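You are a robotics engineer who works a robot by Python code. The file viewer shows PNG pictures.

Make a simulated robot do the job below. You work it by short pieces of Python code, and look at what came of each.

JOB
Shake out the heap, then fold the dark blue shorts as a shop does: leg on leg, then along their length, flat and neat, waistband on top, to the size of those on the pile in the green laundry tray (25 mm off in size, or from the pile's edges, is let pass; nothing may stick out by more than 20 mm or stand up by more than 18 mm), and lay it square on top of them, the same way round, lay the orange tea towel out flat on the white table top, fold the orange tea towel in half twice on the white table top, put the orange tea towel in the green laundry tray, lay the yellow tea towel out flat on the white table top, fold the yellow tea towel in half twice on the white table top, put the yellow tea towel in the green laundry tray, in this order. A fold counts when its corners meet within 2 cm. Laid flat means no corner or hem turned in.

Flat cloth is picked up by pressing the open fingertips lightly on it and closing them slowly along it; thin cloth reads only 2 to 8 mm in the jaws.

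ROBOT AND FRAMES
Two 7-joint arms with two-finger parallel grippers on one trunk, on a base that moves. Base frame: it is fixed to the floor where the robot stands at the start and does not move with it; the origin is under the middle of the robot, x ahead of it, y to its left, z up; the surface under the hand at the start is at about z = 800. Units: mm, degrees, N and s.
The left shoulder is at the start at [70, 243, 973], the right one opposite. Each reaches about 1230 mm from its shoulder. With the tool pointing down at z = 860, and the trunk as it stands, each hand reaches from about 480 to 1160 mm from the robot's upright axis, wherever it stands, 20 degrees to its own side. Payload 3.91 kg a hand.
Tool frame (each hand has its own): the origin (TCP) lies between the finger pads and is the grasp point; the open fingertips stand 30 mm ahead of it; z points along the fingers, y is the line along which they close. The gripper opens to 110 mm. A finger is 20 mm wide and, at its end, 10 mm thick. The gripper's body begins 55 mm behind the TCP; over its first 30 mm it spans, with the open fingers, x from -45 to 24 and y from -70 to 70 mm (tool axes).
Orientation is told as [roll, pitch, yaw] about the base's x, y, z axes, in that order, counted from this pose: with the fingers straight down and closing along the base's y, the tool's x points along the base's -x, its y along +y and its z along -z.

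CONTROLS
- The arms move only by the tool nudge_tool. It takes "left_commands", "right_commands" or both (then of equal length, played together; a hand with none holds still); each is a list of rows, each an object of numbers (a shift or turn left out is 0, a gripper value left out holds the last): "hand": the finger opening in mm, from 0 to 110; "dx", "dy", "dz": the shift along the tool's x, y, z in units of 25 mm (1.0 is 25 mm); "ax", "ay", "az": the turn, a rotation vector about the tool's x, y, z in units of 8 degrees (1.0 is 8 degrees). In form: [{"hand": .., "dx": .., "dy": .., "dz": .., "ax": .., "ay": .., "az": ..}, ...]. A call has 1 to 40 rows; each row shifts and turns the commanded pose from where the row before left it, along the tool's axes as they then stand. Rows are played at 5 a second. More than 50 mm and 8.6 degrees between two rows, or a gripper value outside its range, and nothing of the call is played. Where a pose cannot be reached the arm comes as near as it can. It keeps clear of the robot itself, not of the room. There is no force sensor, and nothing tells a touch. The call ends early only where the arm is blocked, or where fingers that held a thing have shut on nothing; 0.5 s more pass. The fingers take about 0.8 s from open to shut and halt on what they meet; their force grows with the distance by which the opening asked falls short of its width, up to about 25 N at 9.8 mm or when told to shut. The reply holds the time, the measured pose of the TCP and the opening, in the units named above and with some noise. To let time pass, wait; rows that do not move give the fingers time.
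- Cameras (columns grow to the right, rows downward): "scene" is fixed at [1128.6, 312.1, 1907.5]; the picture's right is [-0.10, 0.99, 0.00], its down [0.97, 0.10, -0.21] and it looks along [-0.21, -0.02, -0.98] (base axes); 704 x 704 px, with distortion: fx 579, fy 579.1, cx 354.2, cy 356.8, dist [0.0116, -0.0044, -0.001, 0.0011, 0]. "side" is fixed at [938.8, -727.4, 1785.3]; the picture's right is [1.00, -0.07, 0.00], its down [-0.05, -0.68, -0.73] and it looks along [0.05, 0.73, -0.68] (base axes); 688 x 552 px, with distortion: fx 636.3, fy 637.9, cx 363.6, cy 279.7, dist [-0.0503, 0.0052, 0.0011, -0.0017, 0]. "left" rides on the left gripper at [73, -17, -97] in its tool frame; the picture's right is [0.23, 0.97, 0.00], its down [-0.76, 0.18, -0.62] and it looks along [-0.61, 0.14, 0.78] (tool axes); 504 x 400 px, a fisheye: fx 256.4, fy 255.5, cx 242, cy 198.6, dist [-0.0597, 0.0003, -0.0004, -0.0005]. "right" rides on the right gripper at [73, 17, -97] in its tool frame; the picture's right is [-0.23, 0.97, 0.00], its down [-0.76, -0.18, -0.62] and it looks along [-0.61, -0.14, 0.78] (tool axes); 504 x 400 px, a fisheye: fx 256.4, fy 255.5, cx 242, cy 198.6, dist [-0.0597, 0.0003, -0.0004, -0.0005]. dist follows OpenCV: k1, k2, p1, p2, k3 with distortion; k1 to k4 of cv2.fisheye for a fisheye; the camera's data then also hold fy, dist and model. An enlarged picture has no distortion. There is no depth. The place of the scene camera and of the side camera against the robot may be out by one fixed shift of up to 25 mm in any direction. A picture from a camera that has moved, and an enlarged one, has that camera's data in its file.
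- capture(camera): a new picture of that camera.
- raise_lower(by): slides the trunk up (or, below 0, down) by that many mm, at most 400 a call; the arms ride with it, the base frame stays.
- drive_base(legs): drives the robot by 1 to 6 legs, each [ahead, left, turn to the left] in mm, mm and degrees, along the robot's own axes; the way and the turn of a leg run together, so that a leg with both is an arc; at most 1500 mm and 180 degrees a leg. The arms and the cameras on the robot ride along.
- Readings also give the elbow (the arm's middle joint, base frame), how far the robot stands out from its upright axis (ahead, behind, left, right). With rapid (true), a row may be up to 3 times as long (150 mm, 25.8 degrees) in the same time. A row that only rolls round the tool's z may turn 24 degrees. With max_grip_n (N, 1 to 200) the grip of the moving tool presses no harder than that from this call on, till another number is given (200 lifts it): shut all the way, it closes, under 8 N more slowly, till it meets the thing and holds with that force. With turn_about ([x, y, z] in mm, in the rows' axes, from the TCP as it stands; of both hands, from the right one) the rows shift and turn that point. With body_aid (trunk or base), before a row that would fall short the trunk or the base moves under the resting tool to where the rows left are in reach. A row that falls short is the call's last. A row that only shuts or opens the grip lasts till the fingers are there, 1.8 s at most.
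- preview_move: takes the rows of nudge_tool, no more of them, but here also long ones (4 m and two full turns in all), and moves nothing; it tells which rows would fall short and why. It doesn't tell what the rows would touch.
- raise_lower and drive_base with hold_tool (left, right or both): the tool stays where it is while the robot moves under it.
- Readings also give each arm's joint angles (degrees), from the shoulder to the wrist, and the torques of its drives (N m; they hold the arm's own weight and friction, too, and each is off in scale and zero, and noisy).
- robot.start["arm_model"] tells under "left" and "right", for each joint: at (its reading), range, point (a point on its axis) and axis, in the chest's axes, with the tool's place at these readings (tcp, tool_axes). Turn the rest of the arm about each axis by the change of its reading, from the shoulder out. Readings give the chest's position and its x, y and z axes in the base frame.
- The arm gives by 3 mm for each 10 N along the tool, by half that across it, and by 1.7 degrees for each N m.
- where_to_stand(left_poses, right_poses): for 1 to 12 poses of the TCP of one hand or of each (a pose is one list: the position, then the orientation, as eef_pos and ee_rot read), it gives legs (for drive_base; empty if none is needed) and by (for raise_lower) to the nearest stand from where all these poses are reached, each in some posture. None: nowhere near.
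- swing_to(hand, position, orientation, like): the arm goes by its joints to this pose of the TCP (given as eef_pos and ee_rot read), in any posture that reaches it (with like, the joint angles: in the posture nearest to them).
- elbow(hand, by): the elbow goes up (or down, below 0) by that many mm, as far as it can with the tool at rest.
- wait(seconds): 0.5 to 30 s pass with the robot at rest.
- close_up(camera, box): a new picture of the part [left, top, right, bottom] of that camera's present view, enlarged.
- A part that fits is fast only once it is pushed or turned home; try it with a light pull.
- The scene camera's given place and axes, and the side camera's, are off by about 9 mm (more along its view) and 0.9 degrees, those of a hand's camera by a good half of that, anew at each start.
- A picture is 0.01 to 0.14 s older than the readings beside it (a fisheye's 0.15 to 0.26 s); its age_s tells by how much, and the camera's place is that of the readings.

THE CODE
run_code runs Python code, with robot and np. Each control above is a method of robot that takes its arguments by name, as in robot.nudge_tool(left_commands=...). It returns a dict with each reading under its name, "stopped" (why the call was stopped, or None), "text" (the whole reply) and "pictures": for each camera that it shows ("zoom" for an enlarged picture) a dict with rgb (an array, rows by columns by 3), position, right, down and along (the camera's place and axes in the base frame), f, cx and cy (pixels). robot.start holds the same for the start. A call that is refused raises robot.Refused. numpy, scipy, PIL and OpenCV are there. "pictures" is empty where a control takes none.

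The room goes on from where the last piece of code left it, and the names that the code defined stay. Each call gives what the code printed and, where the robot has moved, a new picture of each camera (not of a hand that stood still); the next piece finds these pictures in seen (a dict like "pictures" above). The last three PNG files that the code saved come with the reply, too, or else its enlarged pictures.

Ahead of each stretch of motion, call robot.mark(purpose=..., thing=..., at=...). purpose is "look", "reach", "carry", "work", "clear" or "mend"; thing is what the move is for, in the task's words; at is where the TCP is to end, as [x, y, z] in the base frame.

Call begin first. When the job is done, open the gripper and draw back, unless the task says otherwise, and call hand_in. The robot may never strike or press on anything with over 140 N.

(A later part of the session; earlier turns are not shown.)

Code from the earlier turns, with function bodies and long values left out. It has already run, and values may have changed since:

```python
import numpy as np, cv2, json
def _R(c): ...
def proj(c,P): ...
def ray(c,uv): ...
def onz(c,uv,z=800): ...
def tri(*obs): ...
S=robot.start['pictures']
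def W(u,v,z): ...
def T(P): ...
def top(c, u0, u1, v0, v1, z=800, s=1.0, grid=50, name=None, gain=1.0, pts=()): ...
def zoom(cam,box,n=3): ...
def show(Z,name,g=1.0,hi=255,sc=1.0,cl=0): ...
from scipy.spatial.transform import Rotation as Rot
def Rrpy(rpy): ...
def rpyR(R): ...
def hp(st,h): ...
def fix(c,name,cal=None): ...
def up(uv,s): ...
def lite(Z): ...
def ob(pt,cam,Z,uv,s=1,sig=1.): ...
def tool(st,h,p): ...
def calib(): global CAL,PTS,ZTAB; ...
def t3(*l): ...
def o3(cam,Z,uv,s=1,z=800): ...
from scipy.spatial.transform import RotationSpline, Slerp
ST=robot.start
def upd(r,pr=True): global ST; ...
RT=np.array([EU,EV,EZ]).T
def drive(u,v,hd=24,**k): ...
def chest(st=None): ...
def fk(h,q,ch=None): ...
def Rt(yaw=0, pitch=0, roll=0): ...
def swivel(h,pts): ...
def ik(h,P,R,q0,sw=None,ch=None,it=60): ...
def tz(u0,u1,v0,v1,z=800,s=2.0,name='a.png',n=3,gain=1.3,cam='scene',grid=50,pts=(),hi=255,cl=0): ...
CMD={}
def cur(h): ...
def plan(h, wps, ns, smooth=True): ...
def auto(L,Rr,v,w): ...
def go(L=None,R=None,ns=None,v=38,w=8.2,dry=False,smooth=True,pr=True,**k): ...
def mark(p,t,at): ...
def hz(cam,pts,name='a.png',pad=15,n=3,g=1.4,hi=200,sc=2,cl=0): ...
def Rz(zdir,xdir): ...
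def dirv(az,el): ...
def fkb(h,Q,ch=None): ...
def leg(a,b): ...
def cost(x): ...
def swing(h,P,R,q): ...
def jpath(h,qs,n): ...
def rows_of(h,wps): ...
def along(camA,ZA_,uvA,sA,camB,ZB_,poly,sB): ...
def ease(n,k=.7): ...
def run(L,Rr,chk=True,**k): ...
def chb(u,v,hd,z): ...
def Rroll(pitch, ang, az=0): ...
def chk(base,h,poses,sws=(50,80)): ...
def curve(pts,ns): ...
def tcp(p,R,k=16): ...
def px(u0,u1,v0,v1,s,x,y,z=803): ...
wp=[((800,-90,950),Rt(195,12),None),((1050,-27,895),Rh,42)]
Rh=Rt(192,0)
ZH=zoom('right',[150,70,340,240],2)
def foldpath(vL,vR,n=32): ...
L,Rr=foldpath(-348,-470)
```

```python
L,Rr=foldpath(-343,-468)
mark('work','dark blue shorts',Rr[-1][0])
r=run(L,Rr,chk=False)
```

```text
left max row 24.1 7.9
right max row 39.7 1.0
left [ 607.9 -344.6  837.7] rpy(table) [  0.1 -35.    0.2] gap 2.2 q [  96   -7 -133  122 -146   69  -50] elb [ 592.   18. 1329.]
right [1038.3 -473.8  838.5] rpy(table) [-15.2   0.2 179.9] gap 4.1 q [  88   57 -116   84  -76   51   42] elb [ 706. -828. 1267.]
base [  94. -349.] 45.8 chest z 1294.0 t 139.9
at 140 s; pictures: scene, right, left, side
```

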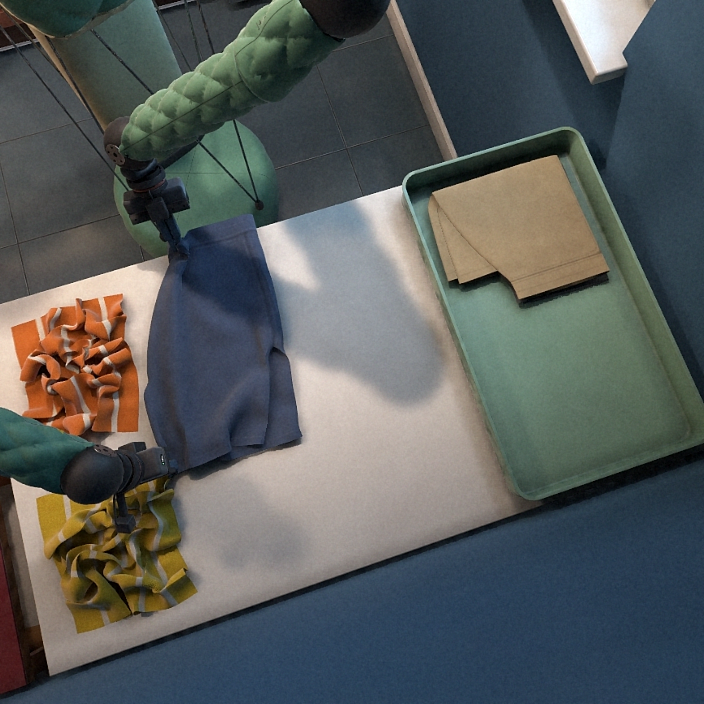

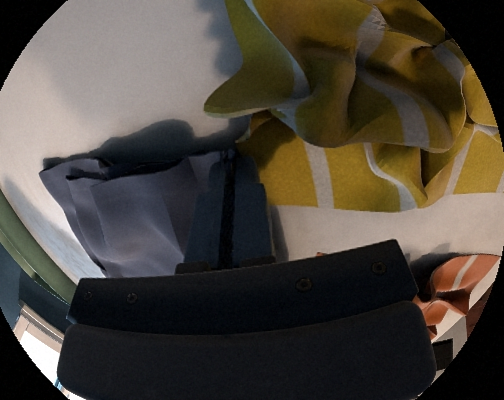

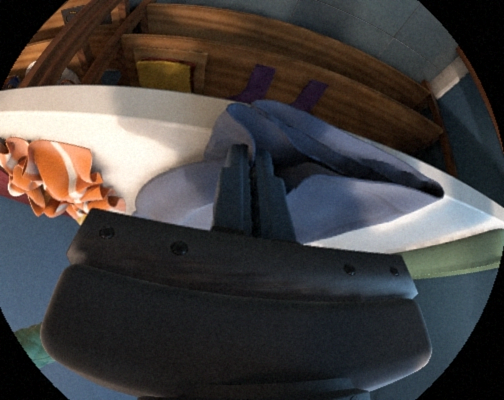

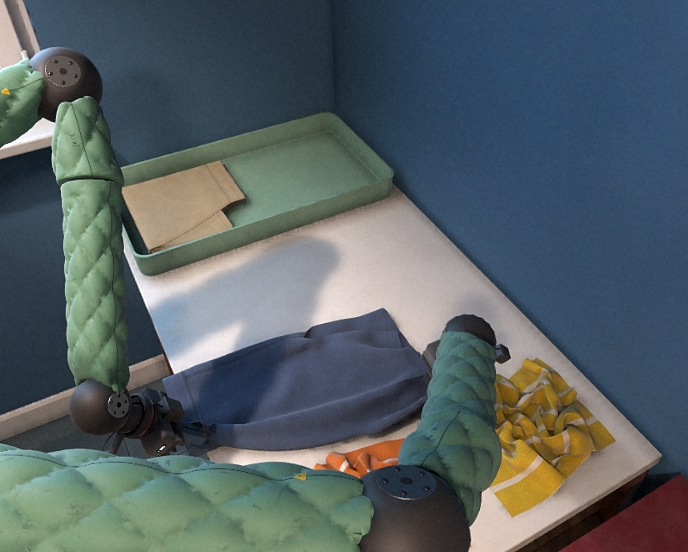

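```python
ZA=tz(560,1130,-540,-100,z=808,s=2.2,hi=170,gain=1.7,cl=2)
Z3=zoom('side',[150,280,460,470],3); show(Z3,'c.png',g=1.6,hi=170,sc=2,cl=2)
ZH=zoom('right',[20,110,280,290],2); show(ZH,'b.png',g=1.6,hi=170,sc=2.2,cl=1.8)
```

```text
at 140 s; pictures: a.png, c.png, b.png
```

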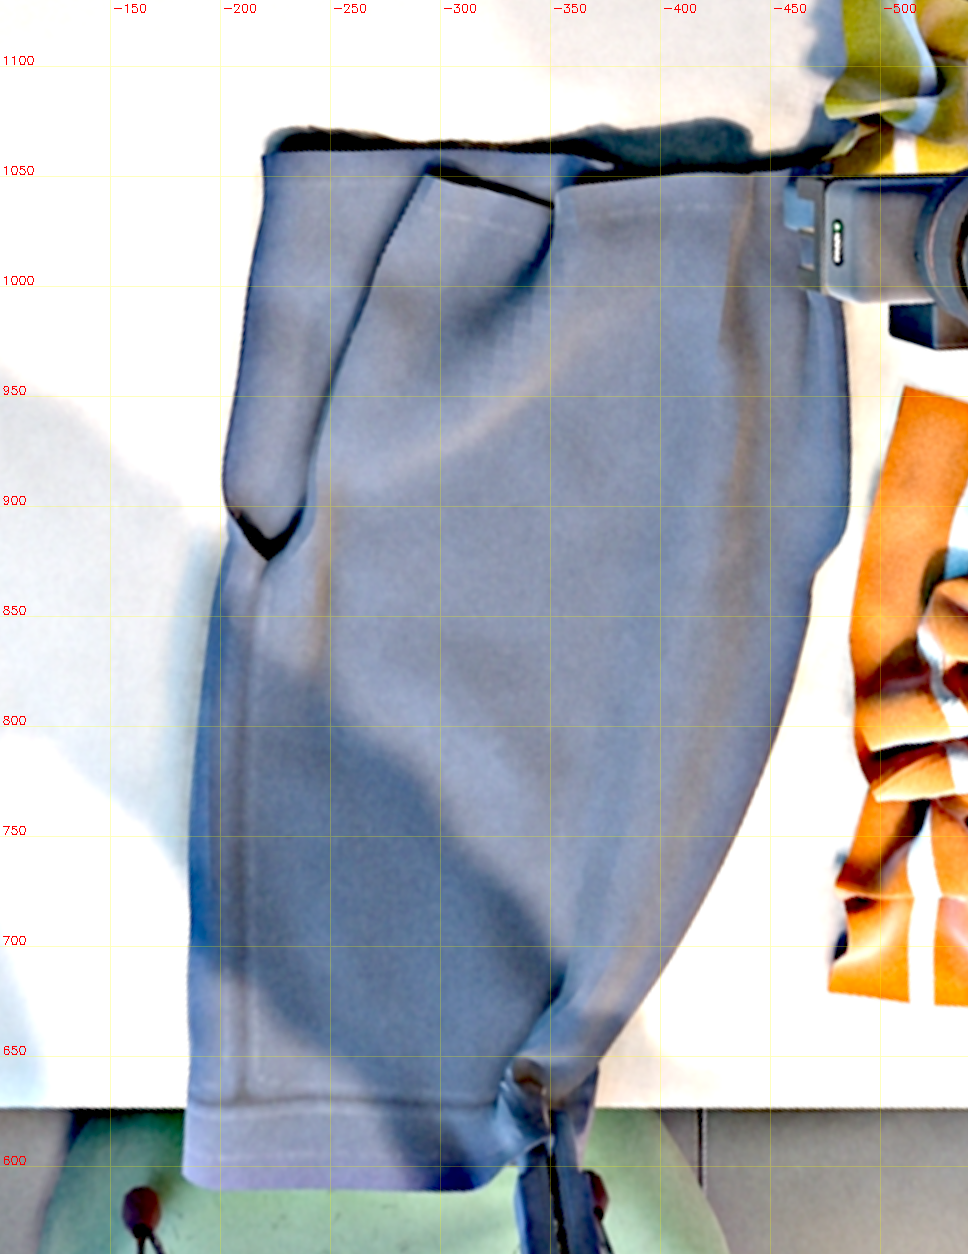

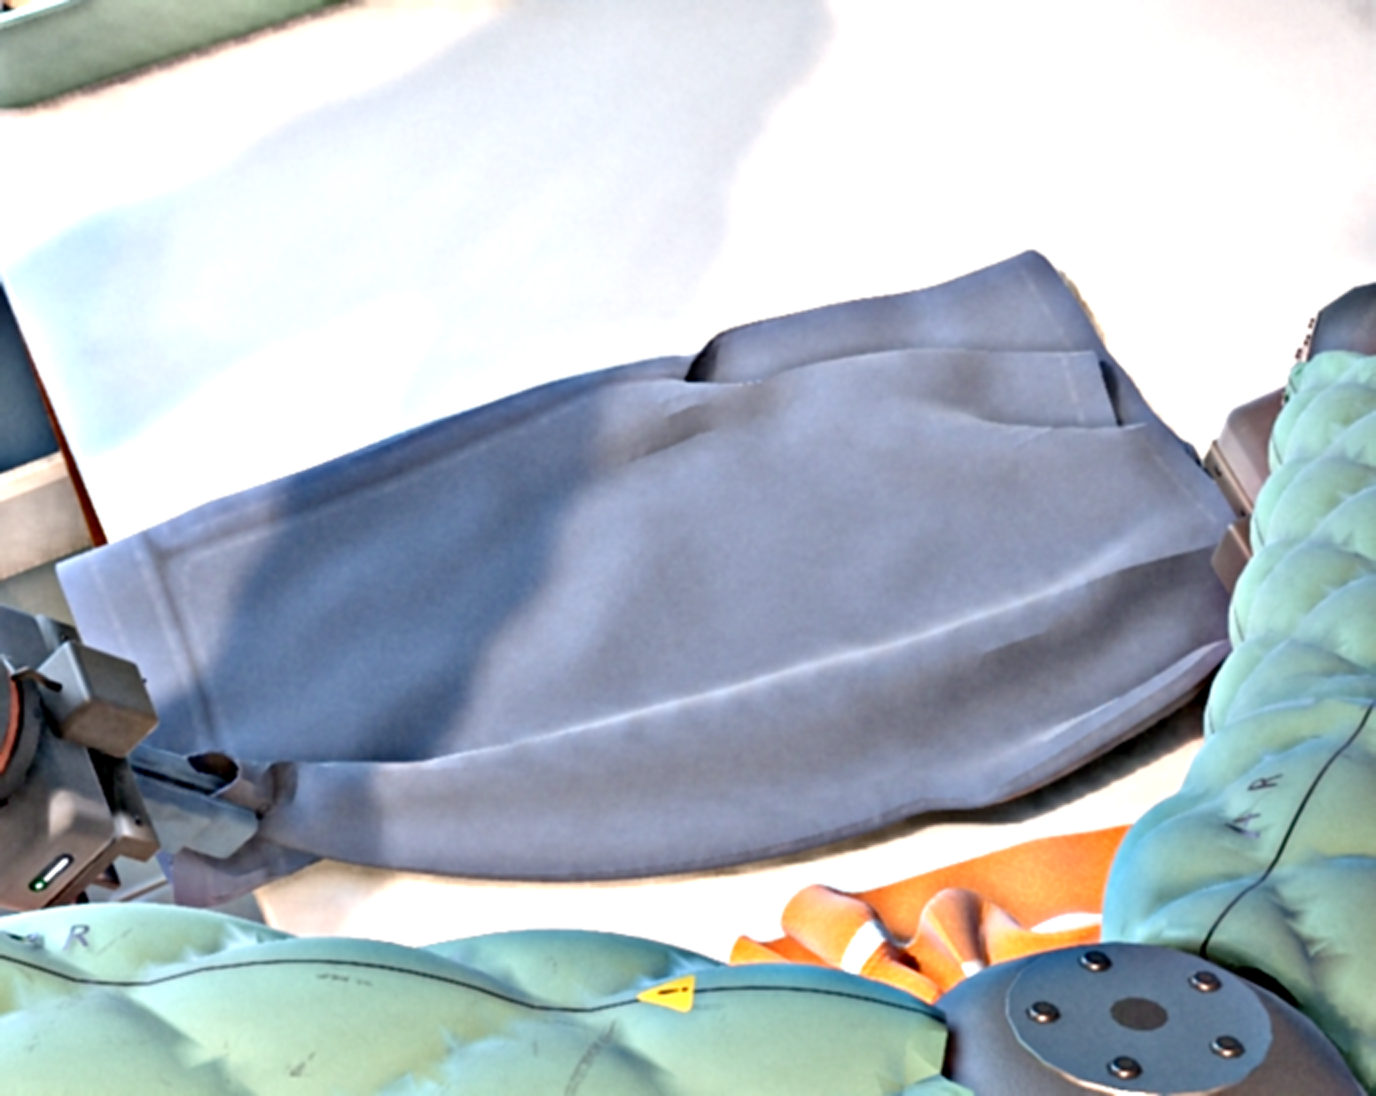

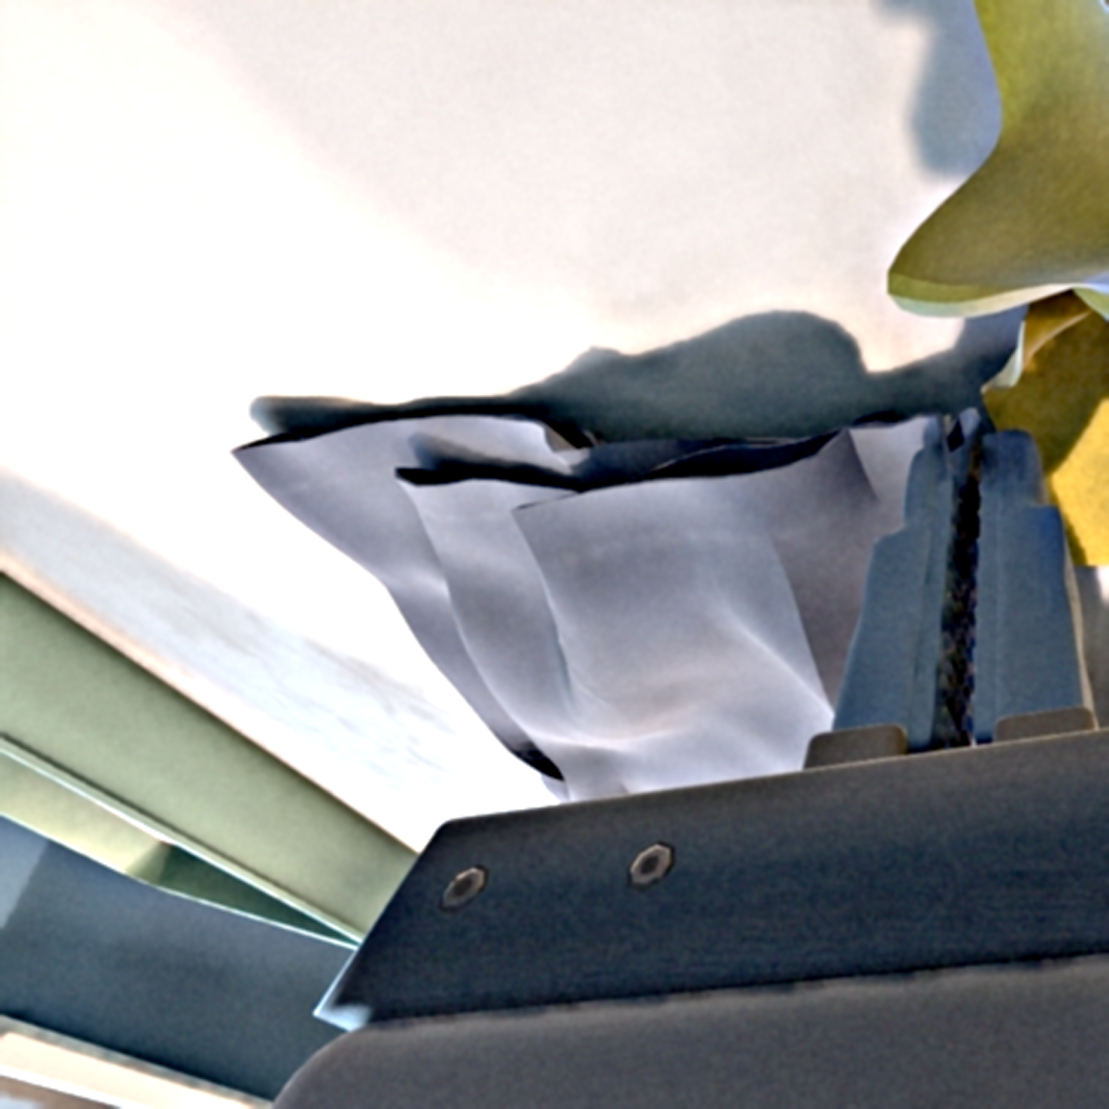

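```python
aL=T(cur('left')[0]+16*cur('left')[1][:,2]); aR=T(cur('right')[0]+24*cur('right')[1][:,2]); print(aL,aR)
f=curve([[1.],[.72],[.5],[.36],[.5],[.72],[.93],[1.]],[7,5,4,4,5,6,3])[:,0]
def tent(f,r=.045): return 1-np.sqrt((2*f-1)**2+r*r)+ (np.sqrt(1+r*r)-1)
L=[];Rr=[]
for i,s in enumerate(f):
    k=min(1,(i+1)/12); vl=aL[1]+(-364-aL[1])*k; vr=aR[1]+(-474-aR[1])*k
    t=tent(s); b=np.sin(np.pi*min(1,max(0,(s-.5)*2)))   # small bulge on the way down
    pl=np.array([616,-186+(vl+186)*(2*s-1),823+(168-14)*t+4*b]); rl=Rroll(35,180*s); L.append((tcp(pl,rl),rl,None))
    pr=np.array([1038,-184+(vr+184)*(2*s-1),815+(290-14)*t+6*b]); rr=Rt(180,0,15*max(0,2*s-1)); Rr.append((tcp(pr,rr,24),rr,None))
print(np.round([[*l[0],*r[0]] for l,r in zip(L,Rr)][::2]))
mark('mend','dark blue shorts',Rr[-1][0])
r=run(L,Rr)
```

```text
[ 616.         -343.          824.40968427] [1038.         -468.00000004  815.5       ]
[[ 607. -333.  849. 1038. -453.  861.]
 [ 607. -311.  875. 1038. -408.  907.]
 [ 607. -286.  900. 1038. -361.  953.]
 [ 607. -260.  926. 1038. -313.  999.]
 [ 607. -231.  952. 1038. -261. 1046.]
 [ 607. -200.  977. 1038. -208. 1091.]
 [ 607. -170.  975. 1038. -159. 1088.]
 [ 607. -141.  951. 1038. -111. 1045.]
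 [ 607. -141.  951. 1038. -111. 1045.]
 [ 607. -170.  975. 1038. -159. 1088.]
 [ 607. -201.  977. 1038. -209. 1091.]
 [ 607. -233.  952. 1038. -263. 1045.]
 [ 607. -264.  926. 1038. -314.  999.]
 [ 607. -292.  902. 1038. -360.  956.]
 [ 607. -317.  879. 1038. -402.  915.]
 [ 607. -339.  859. 1038. -439.  880.]
 [ 607. -357.  843. 1038. -468.  850.]]
left max row 21.1 8.4
right max row 36.3 1.4
left [ 608.  -366.2  835.2] rpy(table) [  0.4 -34.9  -0. ] gap 2.2 q [  94   -8 -131  120 -144   71  -52] elb [ 595.   10. 1309.]
right [1037.6 -479.9  838.6] rpy(table) [ -14.9    0.  -179.8] gap 4.1 q [  88   57 -117   84  -75   51   41] elb [ 704. -830. 1269.]
base [  94. -349.] 45.8 chest z 1294.8 t 147.2
at 147 s; pictures: scene, right, left, side
```

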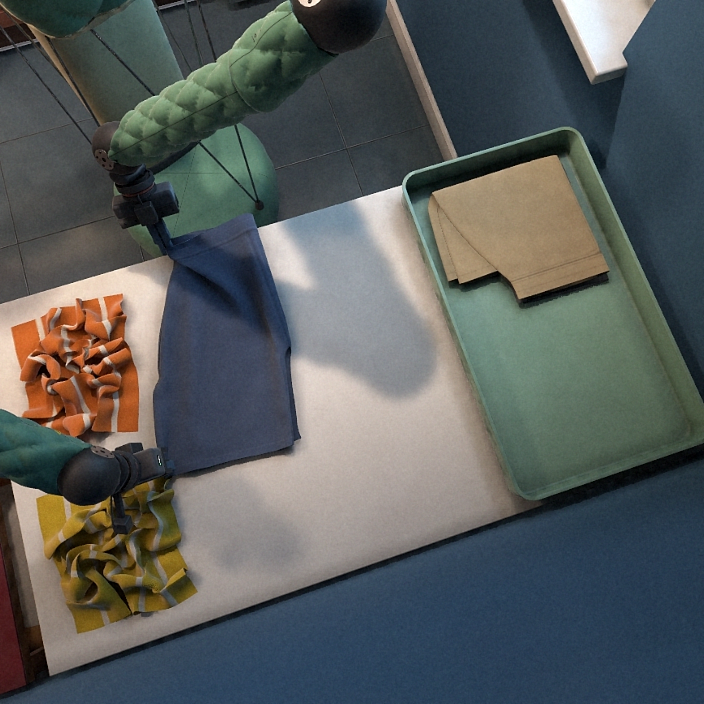

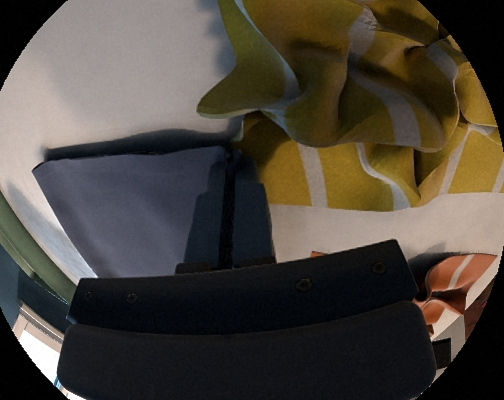

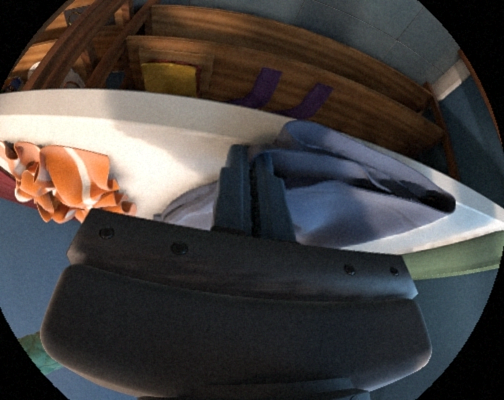

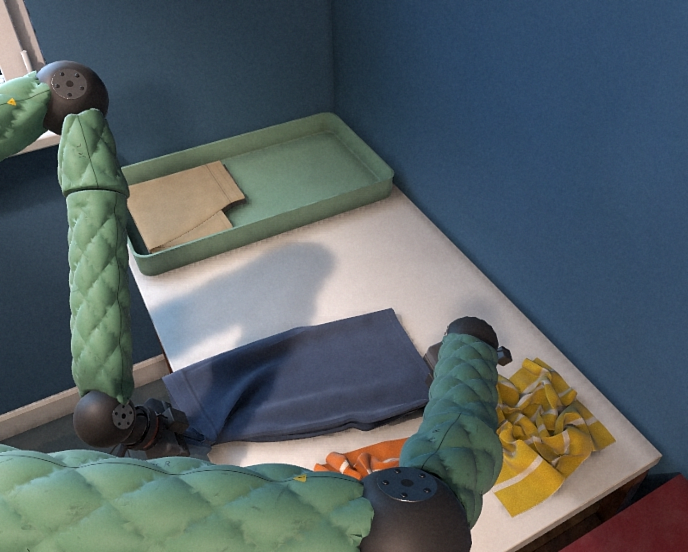

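```python
ZA=tz(560,1130,-540,-100,z=808,s=2.2,hi=170,gain=1.7,cl=2)
Z3=zoom('side',[150,280,460,470],3); show(Z3,'c.png',g=1.6,hi=170,sc=2,cl=2)
ZH=zoom('left',[190,90,470,260],2); show(ZH,'b.png',g=1.6,hi=170,sc=2.2,cl=1.8)
```

```text
at 147 s; pictures: a.png, c.png, b.png
```

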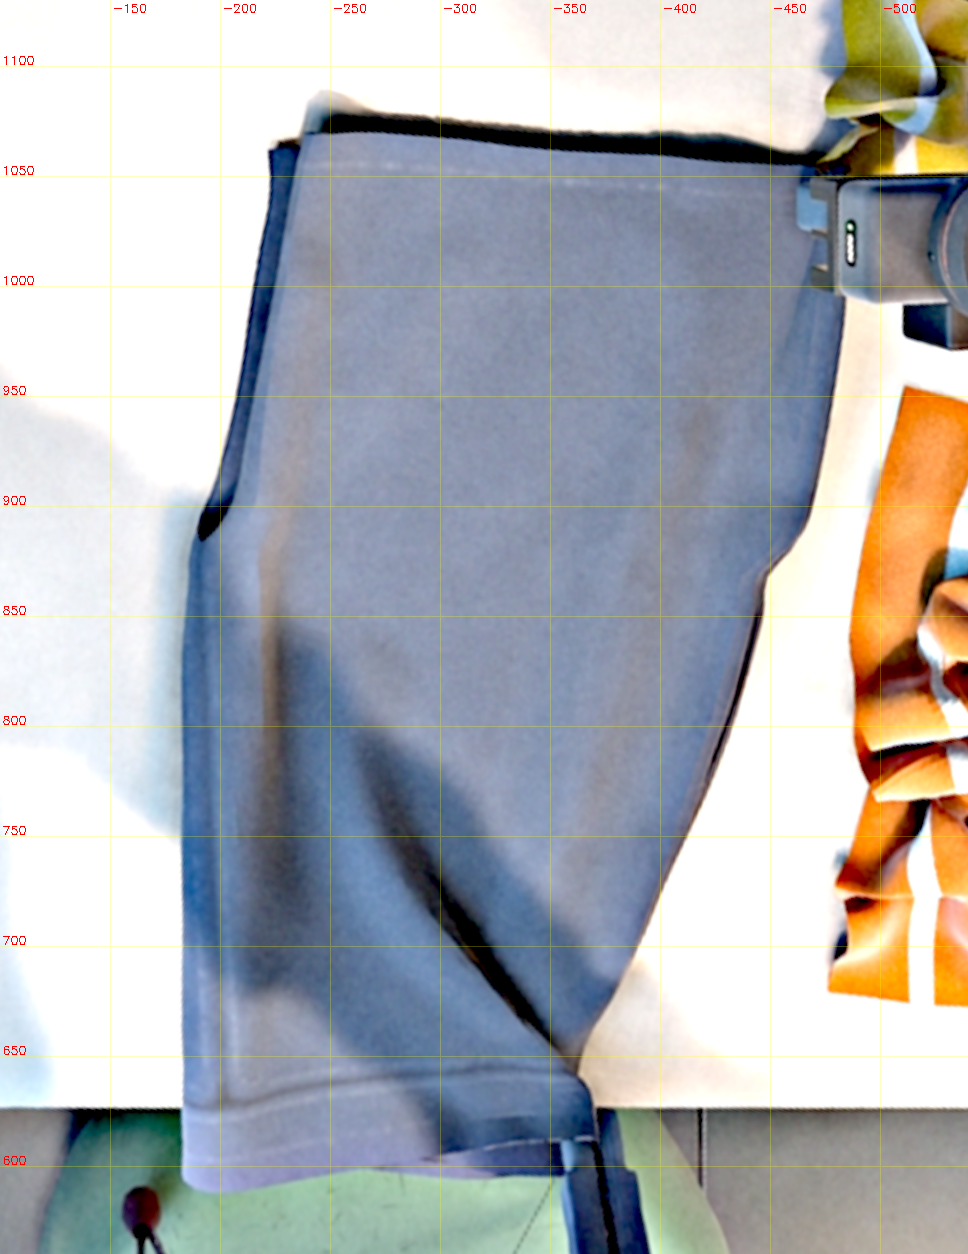

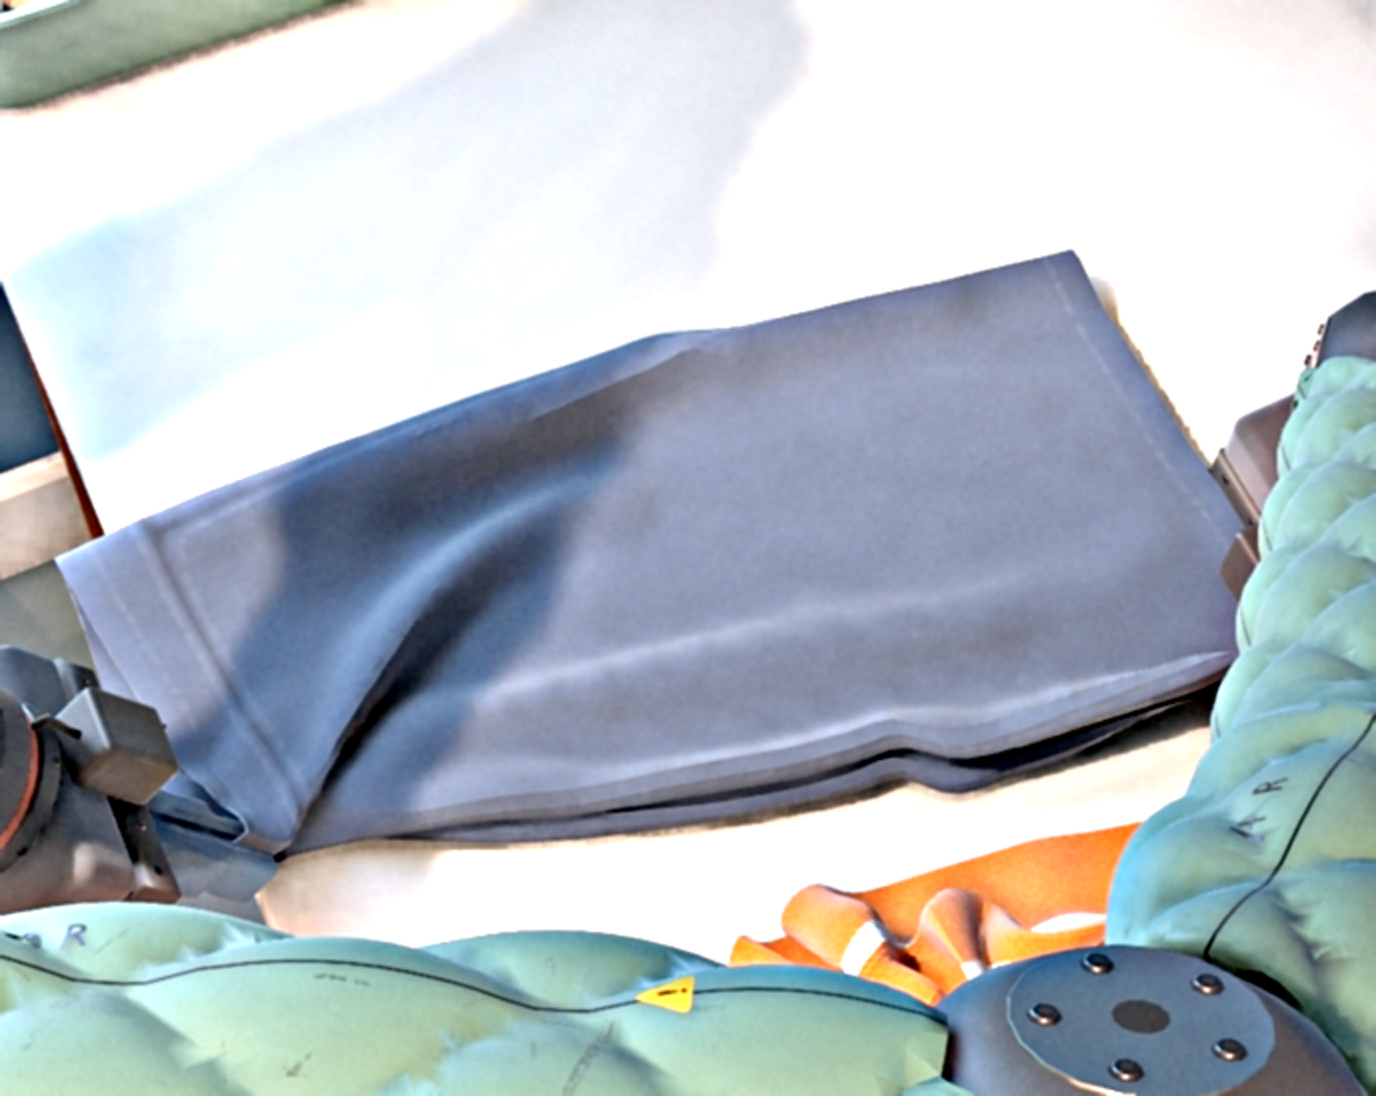

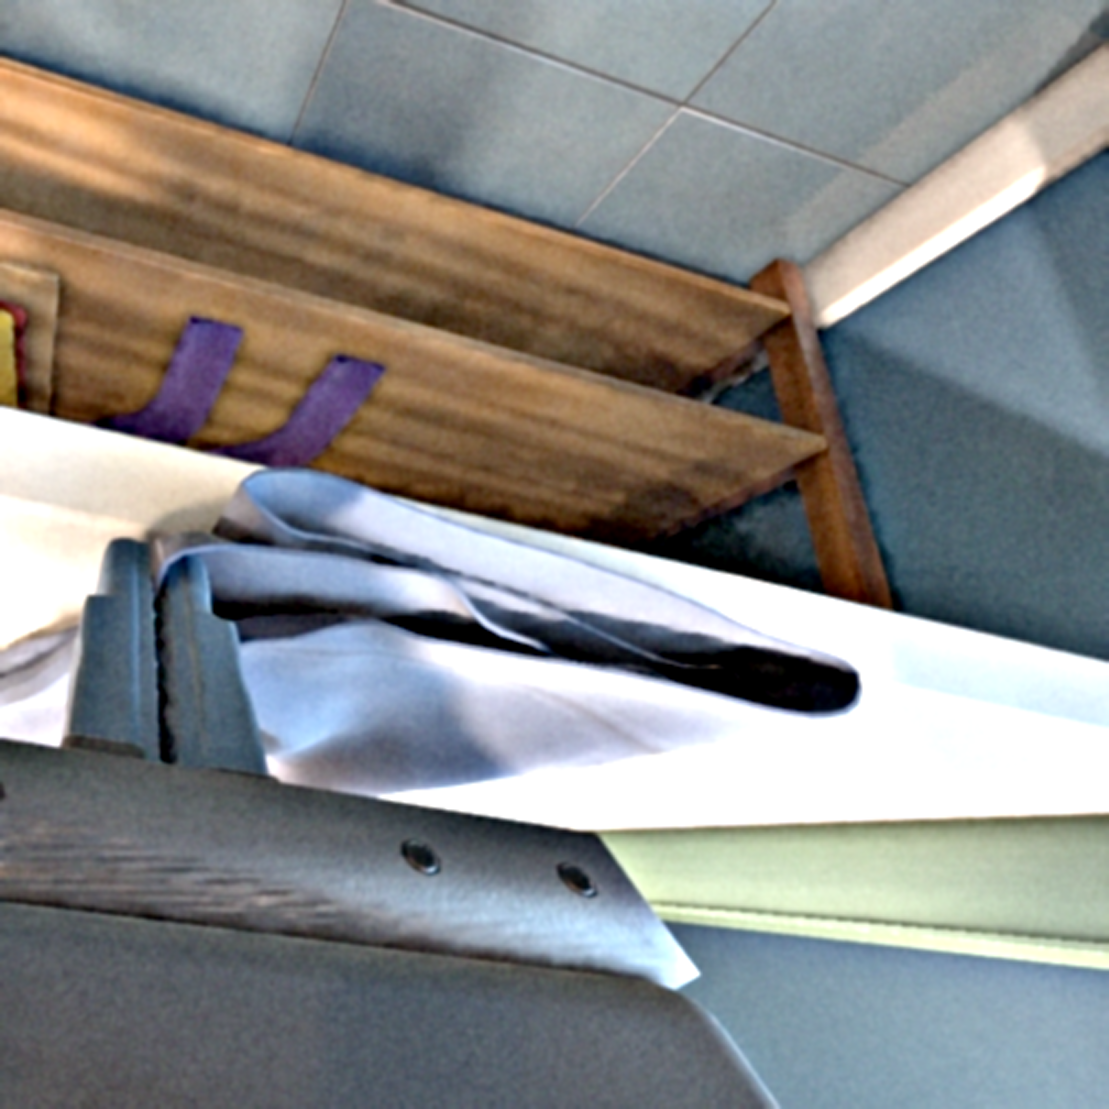

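```python
PL,RL,_=cur('left'); pl=T(PL)+[-2,9,0]; zl=T(RL[:,2]); PR,RR,_=cur('right'); pr=T(PR)
mark('clear','dark blue shorts',(900,-520,960))
L=[(pl,RL,None),(None,None,14),(pl-45*zl,RL,14),((545,-270,900),Rroll(45,140),40)]
Rr=[(pr,RR,None),(pr+[0,-8,-1],RR,20),(pr+[0,-24,26],RR,22),((900,-520,960),Rt(190,10,18),40)]
r=go(L=L,R=Rr,ns=[1,2,3,6])
ZA=tz(560,1130,-540,-100,z=808,s=2.2,hi=170,gain=1.7,cl=2)
```

```text
left [ 545.1 -269.   898.6] rpy(table) [-32.7 -33.   49.9] gap 40.0 q [  88   10 -127  136 -162   88  -18] elb [ 538.  162. 1252.]
right [ 899.5 -520.   960.1] rpy(table) [ -16.4   12.7 -173.5] gap 40.0 q [ 100   76 -118  114  -96   51   52] elb [ 585. -968. 1303.]
base [  94. -349.] 45.8 chest z 1293.5 t 151.1
at 151 s; pictures: scene, right, left, side, a.png
```

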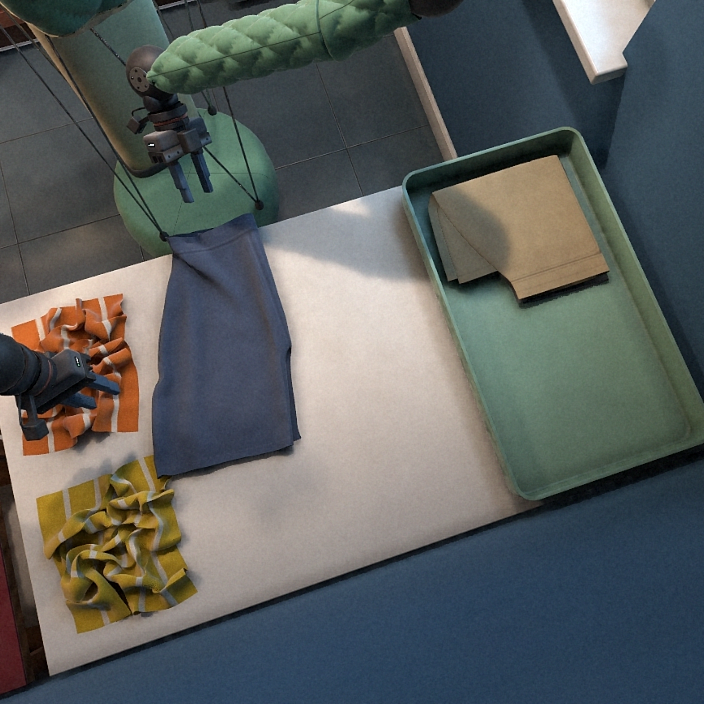

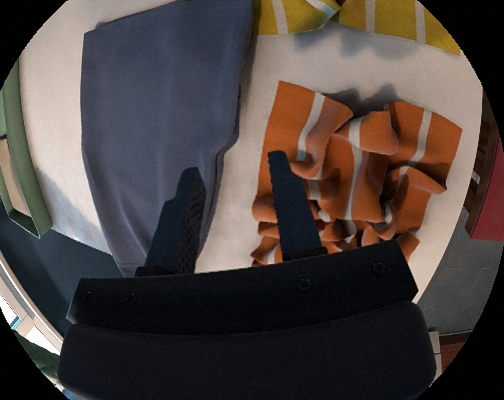

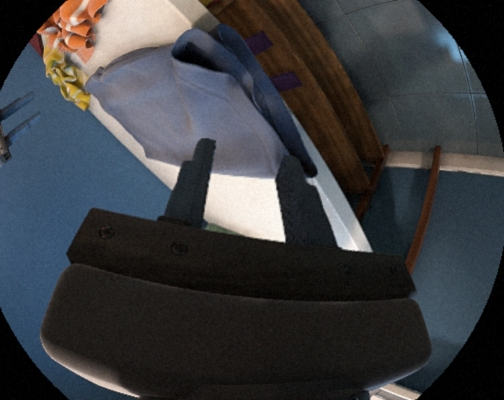

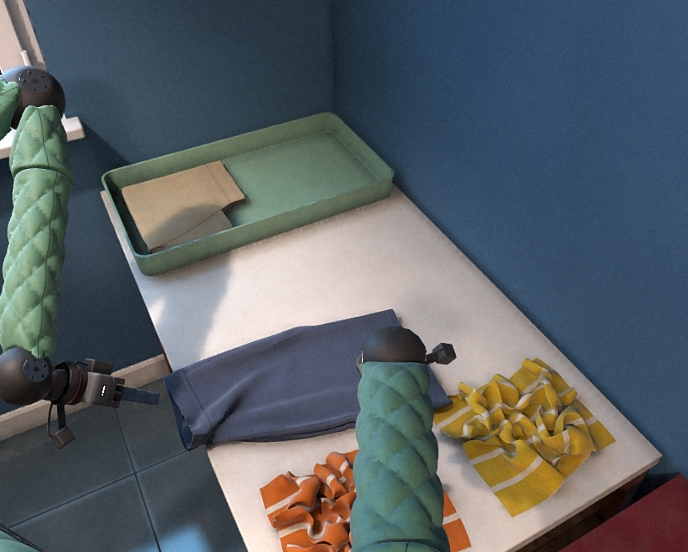

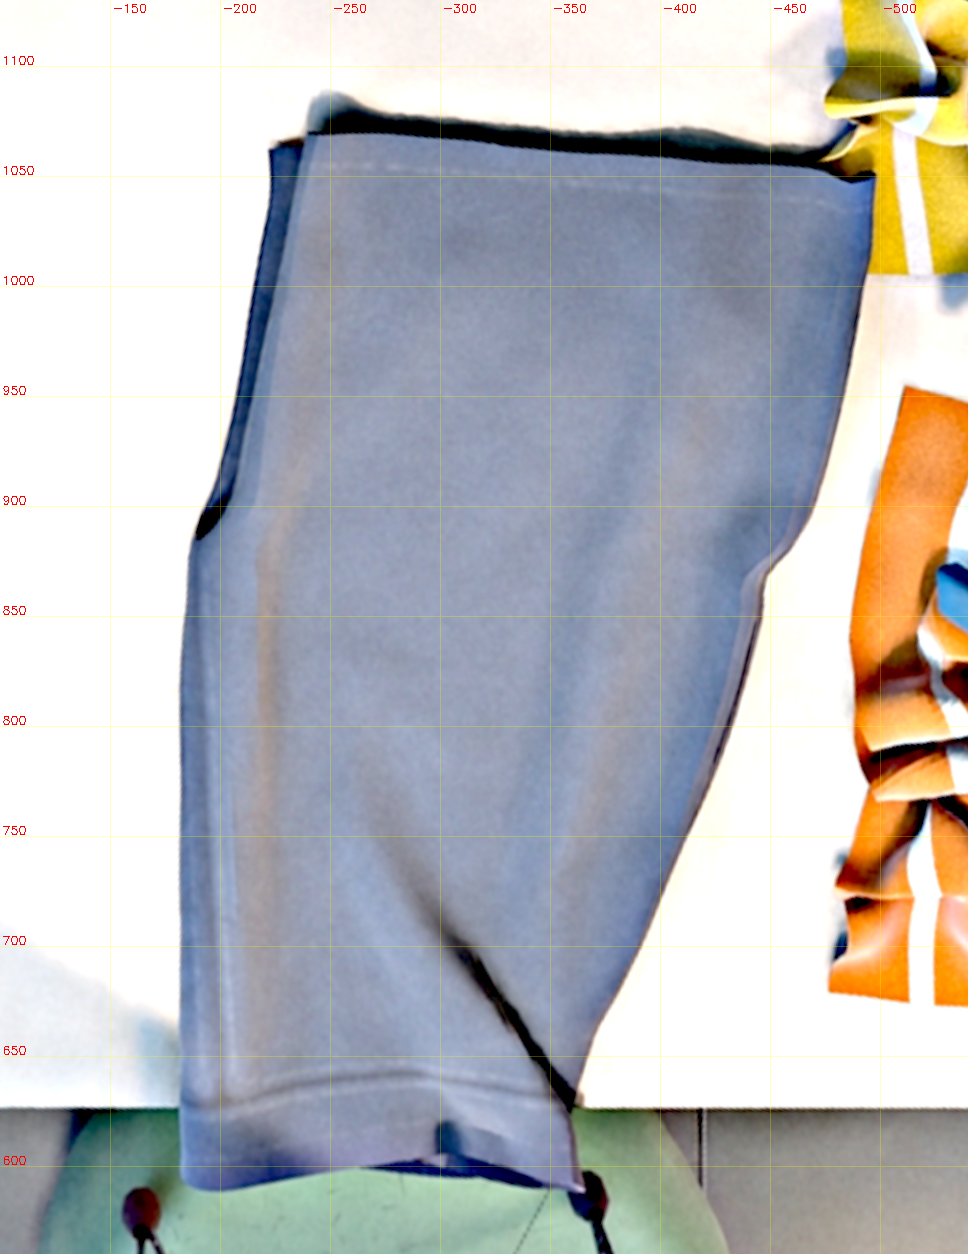

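```python
Z3=zoom('side',[140,350,260,470],3); show(Z3,'c.png',g=1.6,hi=170,sc=1.5,cl=2)
ZH=zoom('left',[150,10,340,200],2); show(ZH,'b.png',g=1.6,hi=170,sc=2,cl=1.8)
def Rv(phi): return RT@Rot.from_euler('y',phi,degrees=True).as_matrix()@RT.T
def Rpin(h,az,el): return Rz(dirv(az,-el),dirv(az+(-90 if h=='left' else 90),0))
RLw=Rpin('left',-25,25); RRw=Rpin('right',25,25)
for base in [(0,-290,0,1293),(-40,-290,0,1340)]:
    print(base)
    chk(base,'left',[((590,-195,818),RLw),((530,-195,1095),Rv(50)@RLw),((865,-195,840),Rv(100)@RLw)],(70,))
    chk(base,'right',[((590,-347,818),RRw),((530,-347,1095),Rv(50)@RRw),((865,-347,840),Rv(100)@RRw)],(70,))
```

```text
(0, -290, 0, 1293)
   left 70 ([78, 42, -132, 131, -164, 70, 22], np.float64(0.84), [478, 292, 1185])
   left 70 ([115, 49, -122, 140, -102, 47, -11], np.float64(0.0), [419, 342, 1438])
   left 70 ([80, 20, -113, 55, -42, 84, -70], np.float64(0.0), [581, 105, 1197])
   right 70 ([79, 36, -133, 130, -164, 73, 24], np.float64(0.79), [511, -828, 1186])
   right 70 ([112, 45, -119, 139, -104, 48, -5], np.float64(0.0), [453, -888, 1438])
   right 70 ([80, 17, -113, 54, -41, 83, -69], np.float64(0.0), [588, -660, 1195])
(-40, -290, 0, 1340)
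   left 70 ([74, 40, -130, 123, -164, 65, 24], np.float64(0.87), [441, 280, 1206])
   left 70 ([109, 48, -123, 134, -106, 45, -13], np.float64(0.0), [400, 333, 1453])
   left 70 ([75, 12, -112, 37, -43, 89, -78], np.float64(0.0), [546, 32, 1194])
   right 70 ([75, 35, -131, 122, -164, 68, 26], np.float64(0.82), [470, -819, 1207])
   right 70 ([107, 43, -120, 133, -107, 46, -8], np.float64(0.0), [430, -880, 1452])
   right 70 ([75, 9, -113, 35, -42, 89, -77], np.float64(0.0), [548, -585, 1192])
at 151 s; pictures: c.png, b.png
```

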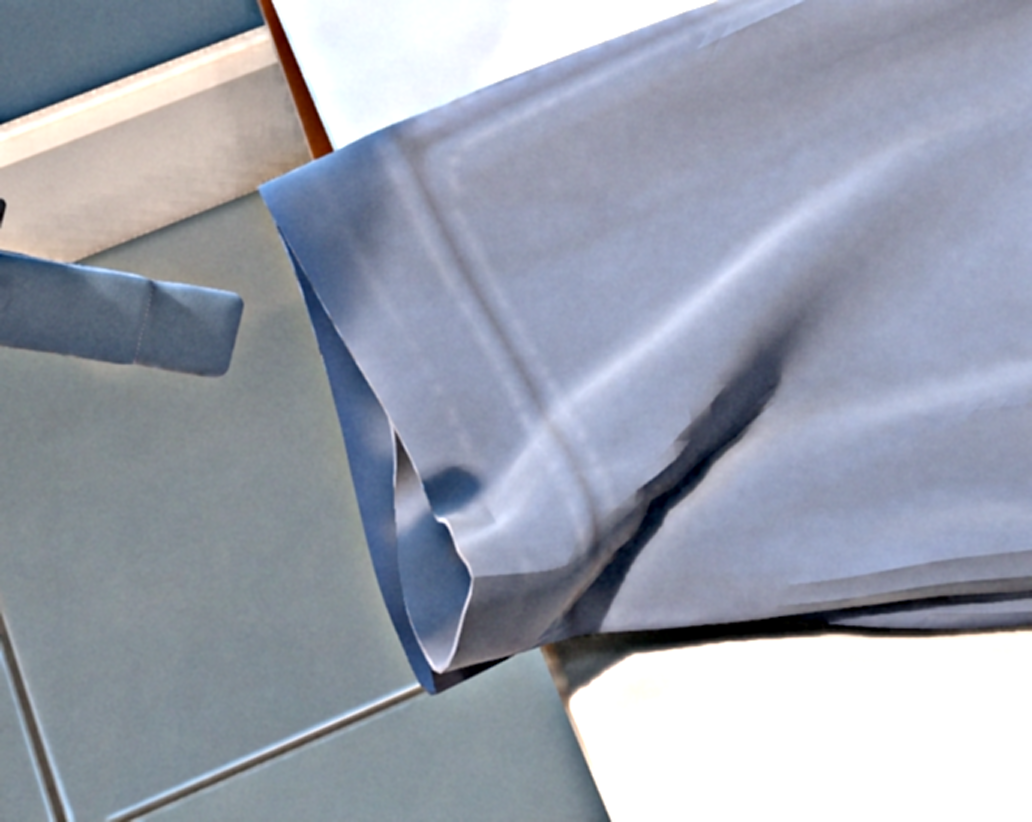

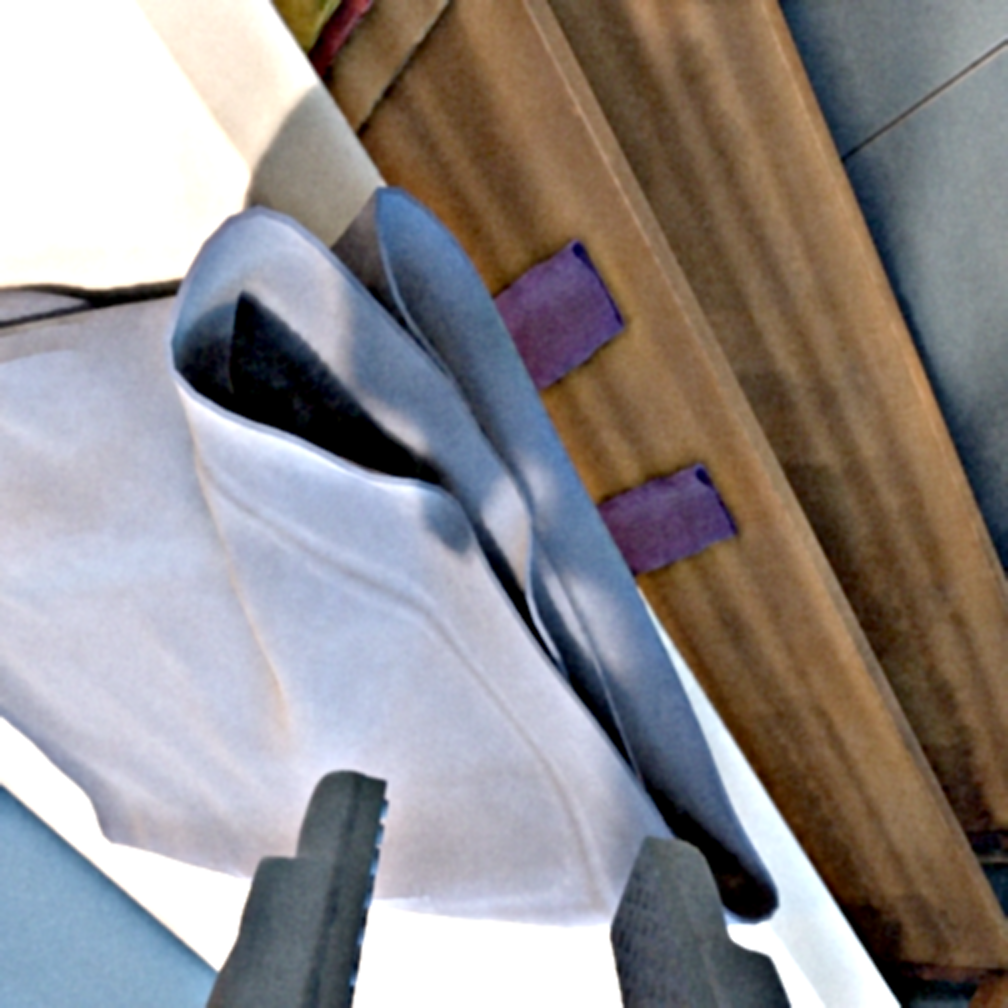

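```python
print('sill',t3(('scene',S['scene'],(590,80),1),('side',S['side'],(85,131),1)),t3(('scene',S['scene'],(626,72),1),('side',S['side'],(78,117),1)))
for n,a,b in [('top loop',(470,575),(175,365)),('loop end',(443,670),(255,210)),('low corner',(432,692),(385,188)),('mid',(440,520),(445,490)),('centre',(262,187),(750,920))]:
    print(n,t3(('side',Z3,a,1.5),('left',ZH,b,2)))
RLw=Rpin('left',-25,32); RRw=Rpin('right',25,32)
for base in [(-50,-290,0,1080),(-30,-290,0,1130)]:
    print(base)
    chk(base,'left',[((590,-195,818),RLw),((530,-195,1095),Rv(45)@RLw),((865,-195,840),Rv(85)@RLw)],(70,85))
```

```text
sill (array([ 632.,  467., 1002.]), [0.9, 0.9]) (array([ 632.,  539., 1002.]), [5.1, 5.1])
top loop (array([ 609., -352.,  842.]), [0.7, 0.7])
loop end (array([ 596., -359.,  820.]), [0.3, 0.3])
low corner (array([ 592., -350.,  799.]), [0.3, 0.3])
mid (array([ 609., -309.,  811.]), [0.6, 0.6])
centre (array([ 598., -189.,  821.]), [1.3, 1.3])
(-50, -290, 0, 1080)
   left 70 ([100, 47, -125, 136, -164, 58, 10], np.float64(0.15), [411, 325, 1133])
   left 70 ([133, 48, -115, 129, -66, 57, -33], np.float64(0.0), [312, 333, 1334])
   left 70 ([94, 22, -112, 60, -41, 88, -69], np.float64(0.0), [534, 122, 1113])
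   left 85 ([81, 52, -104, 136, -164, 60, -6], np.float64(0.07), [375, 358, 1021])
   left 85 ([113, 51, -92, 129, -74, 71, -27], np.float64(0.0), [357, 352, 1227])
   left 85 ([87, 24, -96, 60, -54, 93, -63], np.float64(0.0), [530, 135, 1055])
(-30, -290, 0, 1130)
   left 70 ([95, 46, -127, 136, -164, 60, 13], np.float64(0.29), [439, 319, 1146])
   left 70 ([130, 49, -116, 133, -72, 55, -28], np.float64(0.0), [341, 339, 1364])
   left 70 ([92, 23, -113, 63, -43, 84, -68], np.float64(0.0), [551, 134, 1140])
   left 85 ([77, 52, -106, 136, -164, 61, -4], np.float64(0.22), [391, 356, 1040])
   left 85 ([109, 52, -94, 133, -79, 68, -24], np.float64(0.0), [379, 359, 1252])
   left 85 ([84, 25, -96, 63, -56, 90, -63], np.float64(0.0), [543, 148, 1080])
at 151 s; pictures: none, as the robot has not moved
```

```python
for base in [(-30,-290,0,1130),(0,-290,0,1293),(-60,-290,0,1200)]:
  for az,el in [(25,45),(40,35),(40,45),(55,35)]:
    o=[]
    for sw in(65,85):
        q=np.array(ST['left_joint angles'])
        q,e,pts=ik('left',W(595,-195,818),Rpin('left',-az,el),[90,45,-120,130,-120,50,0],sw,chb(*base)); o.append((q.round().astype(int).tolist(),float(round(e,2))))
    print(base,az,el,o)
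```

```text
(-30, -290, 0, 1130) 25 45 [([103, 42, -131, 134, -159, 54, 8], 0.0), ([80, 50, -105, 134, -154, 62, -13], 0.0)]
(-30, -290, 0, 1130) 40 35 [([101, 47, -133, 134, -164, 41, 7], 0.27), ([76, 56, -104, 133, -164, 43, -21], 0.0)]
(-30, -290, 0, 1130) 40 45 [([104, 45, -131, 132, -158, 40, -7], 0.0), ([80, 54, -103, 132, -147, 49, -31], 0.0)]
(-30, -290, 0, 1130) 55 35 [([102, 50, -133, 130, -164, 23, -5], 0.23), ([76, 58, -101, 130, -146, 29, -46], 0.0)]
(0, -290, 0, 1293) 25 45 [([86, 38, -134, 127, -164, 57, 16], 0.27), ([66, 48, -110, 127, -164, 58, -6], 0.19)]
(0, -290, 0, 1293) 40 35 [([84, 44, -134, 128, -164, 46, 14], 0.65), ([61, 52, -106, 126, -164, 41, -12], 0.42)]
(0, -290, 0, 1293) 40 45 [([86, 42, -133, 126, -164, 43, 4], 0.3), ([64, 51, -106, 125, -164, 44, -23], 0.08)]
(0, -290, 0, 1293) 55 35 [([84, 47, -132, 124, -164, 28, 7], 0.68), ([59, 55, -102, 122, -164, 24, -35], 0.13)]
(-60, -290, 0, 1200) 25 45 [([96, 40, -131, 127, -164, 52, 9], 0.02), ([74, 48, -105, 127, -160, 57, -13], 0.0)]
(-60, -290, 0, 1200) 40 35 [([94, 45, -132, 127, -164, 39, 9], 0.39), ([70, 53, -103, 126, -164, 39, -20], 0.11)]
(-60, -290, 0, 1200) 40 45 [([96, 44, -131, 125, -164, 37, -5], 0.01), ([74, 51, -103, 125, -152, 44, -31], 0.0)]
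(-60, -290, 0, 1200) 55 35 [([94, 48, -131, 123, -164, 21, 0], 0.39), ([70, 55, -101, 122, -151, 24, -47], 0.0)]
at 151 s; pictures: none, as the robot has not moved
```

```python
RLw=Rpin('left',-30,45); RRw=Rpin('right',30,45); zL=T(RLw[:,2]); zR=T(RRw[:,2])
tipL=np.array([620,-206,806.]); tipR=np.array([620,-336,806.])
mark('reach','dark blue shorts',tipR-75*zR)
r=drive(-20,-280,24); CMD.clear()
up_=np.array([0,0,175.])
L=[((520,-230,1010),Slerp([0,1],Rot.from_matrix([cur('left')[1],RLw]))(.6).as_matrix(),64),(tipL-75*zL+up_,RLw,64)]
Rr=[((590,-520,1020),Slerp([0,1],Rot.from_matrix([cur('right')[1],RRw]))(.6).as_matrix(),64),(tipR-75*zR+up_,RRw,64)]
go(L=L,R=Rr,dry=True)
```

```text
left [ 426.9 -372.8  898.6] rpy(table) [-32.7 -32.9  28.3] gap 40.0 q [  88   10 -127  136 -162   88  -18] elb [ 579.   30. 1252.]
right [ 664.  -737.4  959.8] rpy(table) [-16.4  12.5 164.9] gap 40.0 q [  99   76 -118  114  -96   51   51] elb [  208. -1037.  1303.]
base [ -24. -281.] 24.5 chest z 1293.5 t 153.2
rows [10, 7] max step 25.8
every row is in reach
at 153 s; pictures: scene, right, left, side
```

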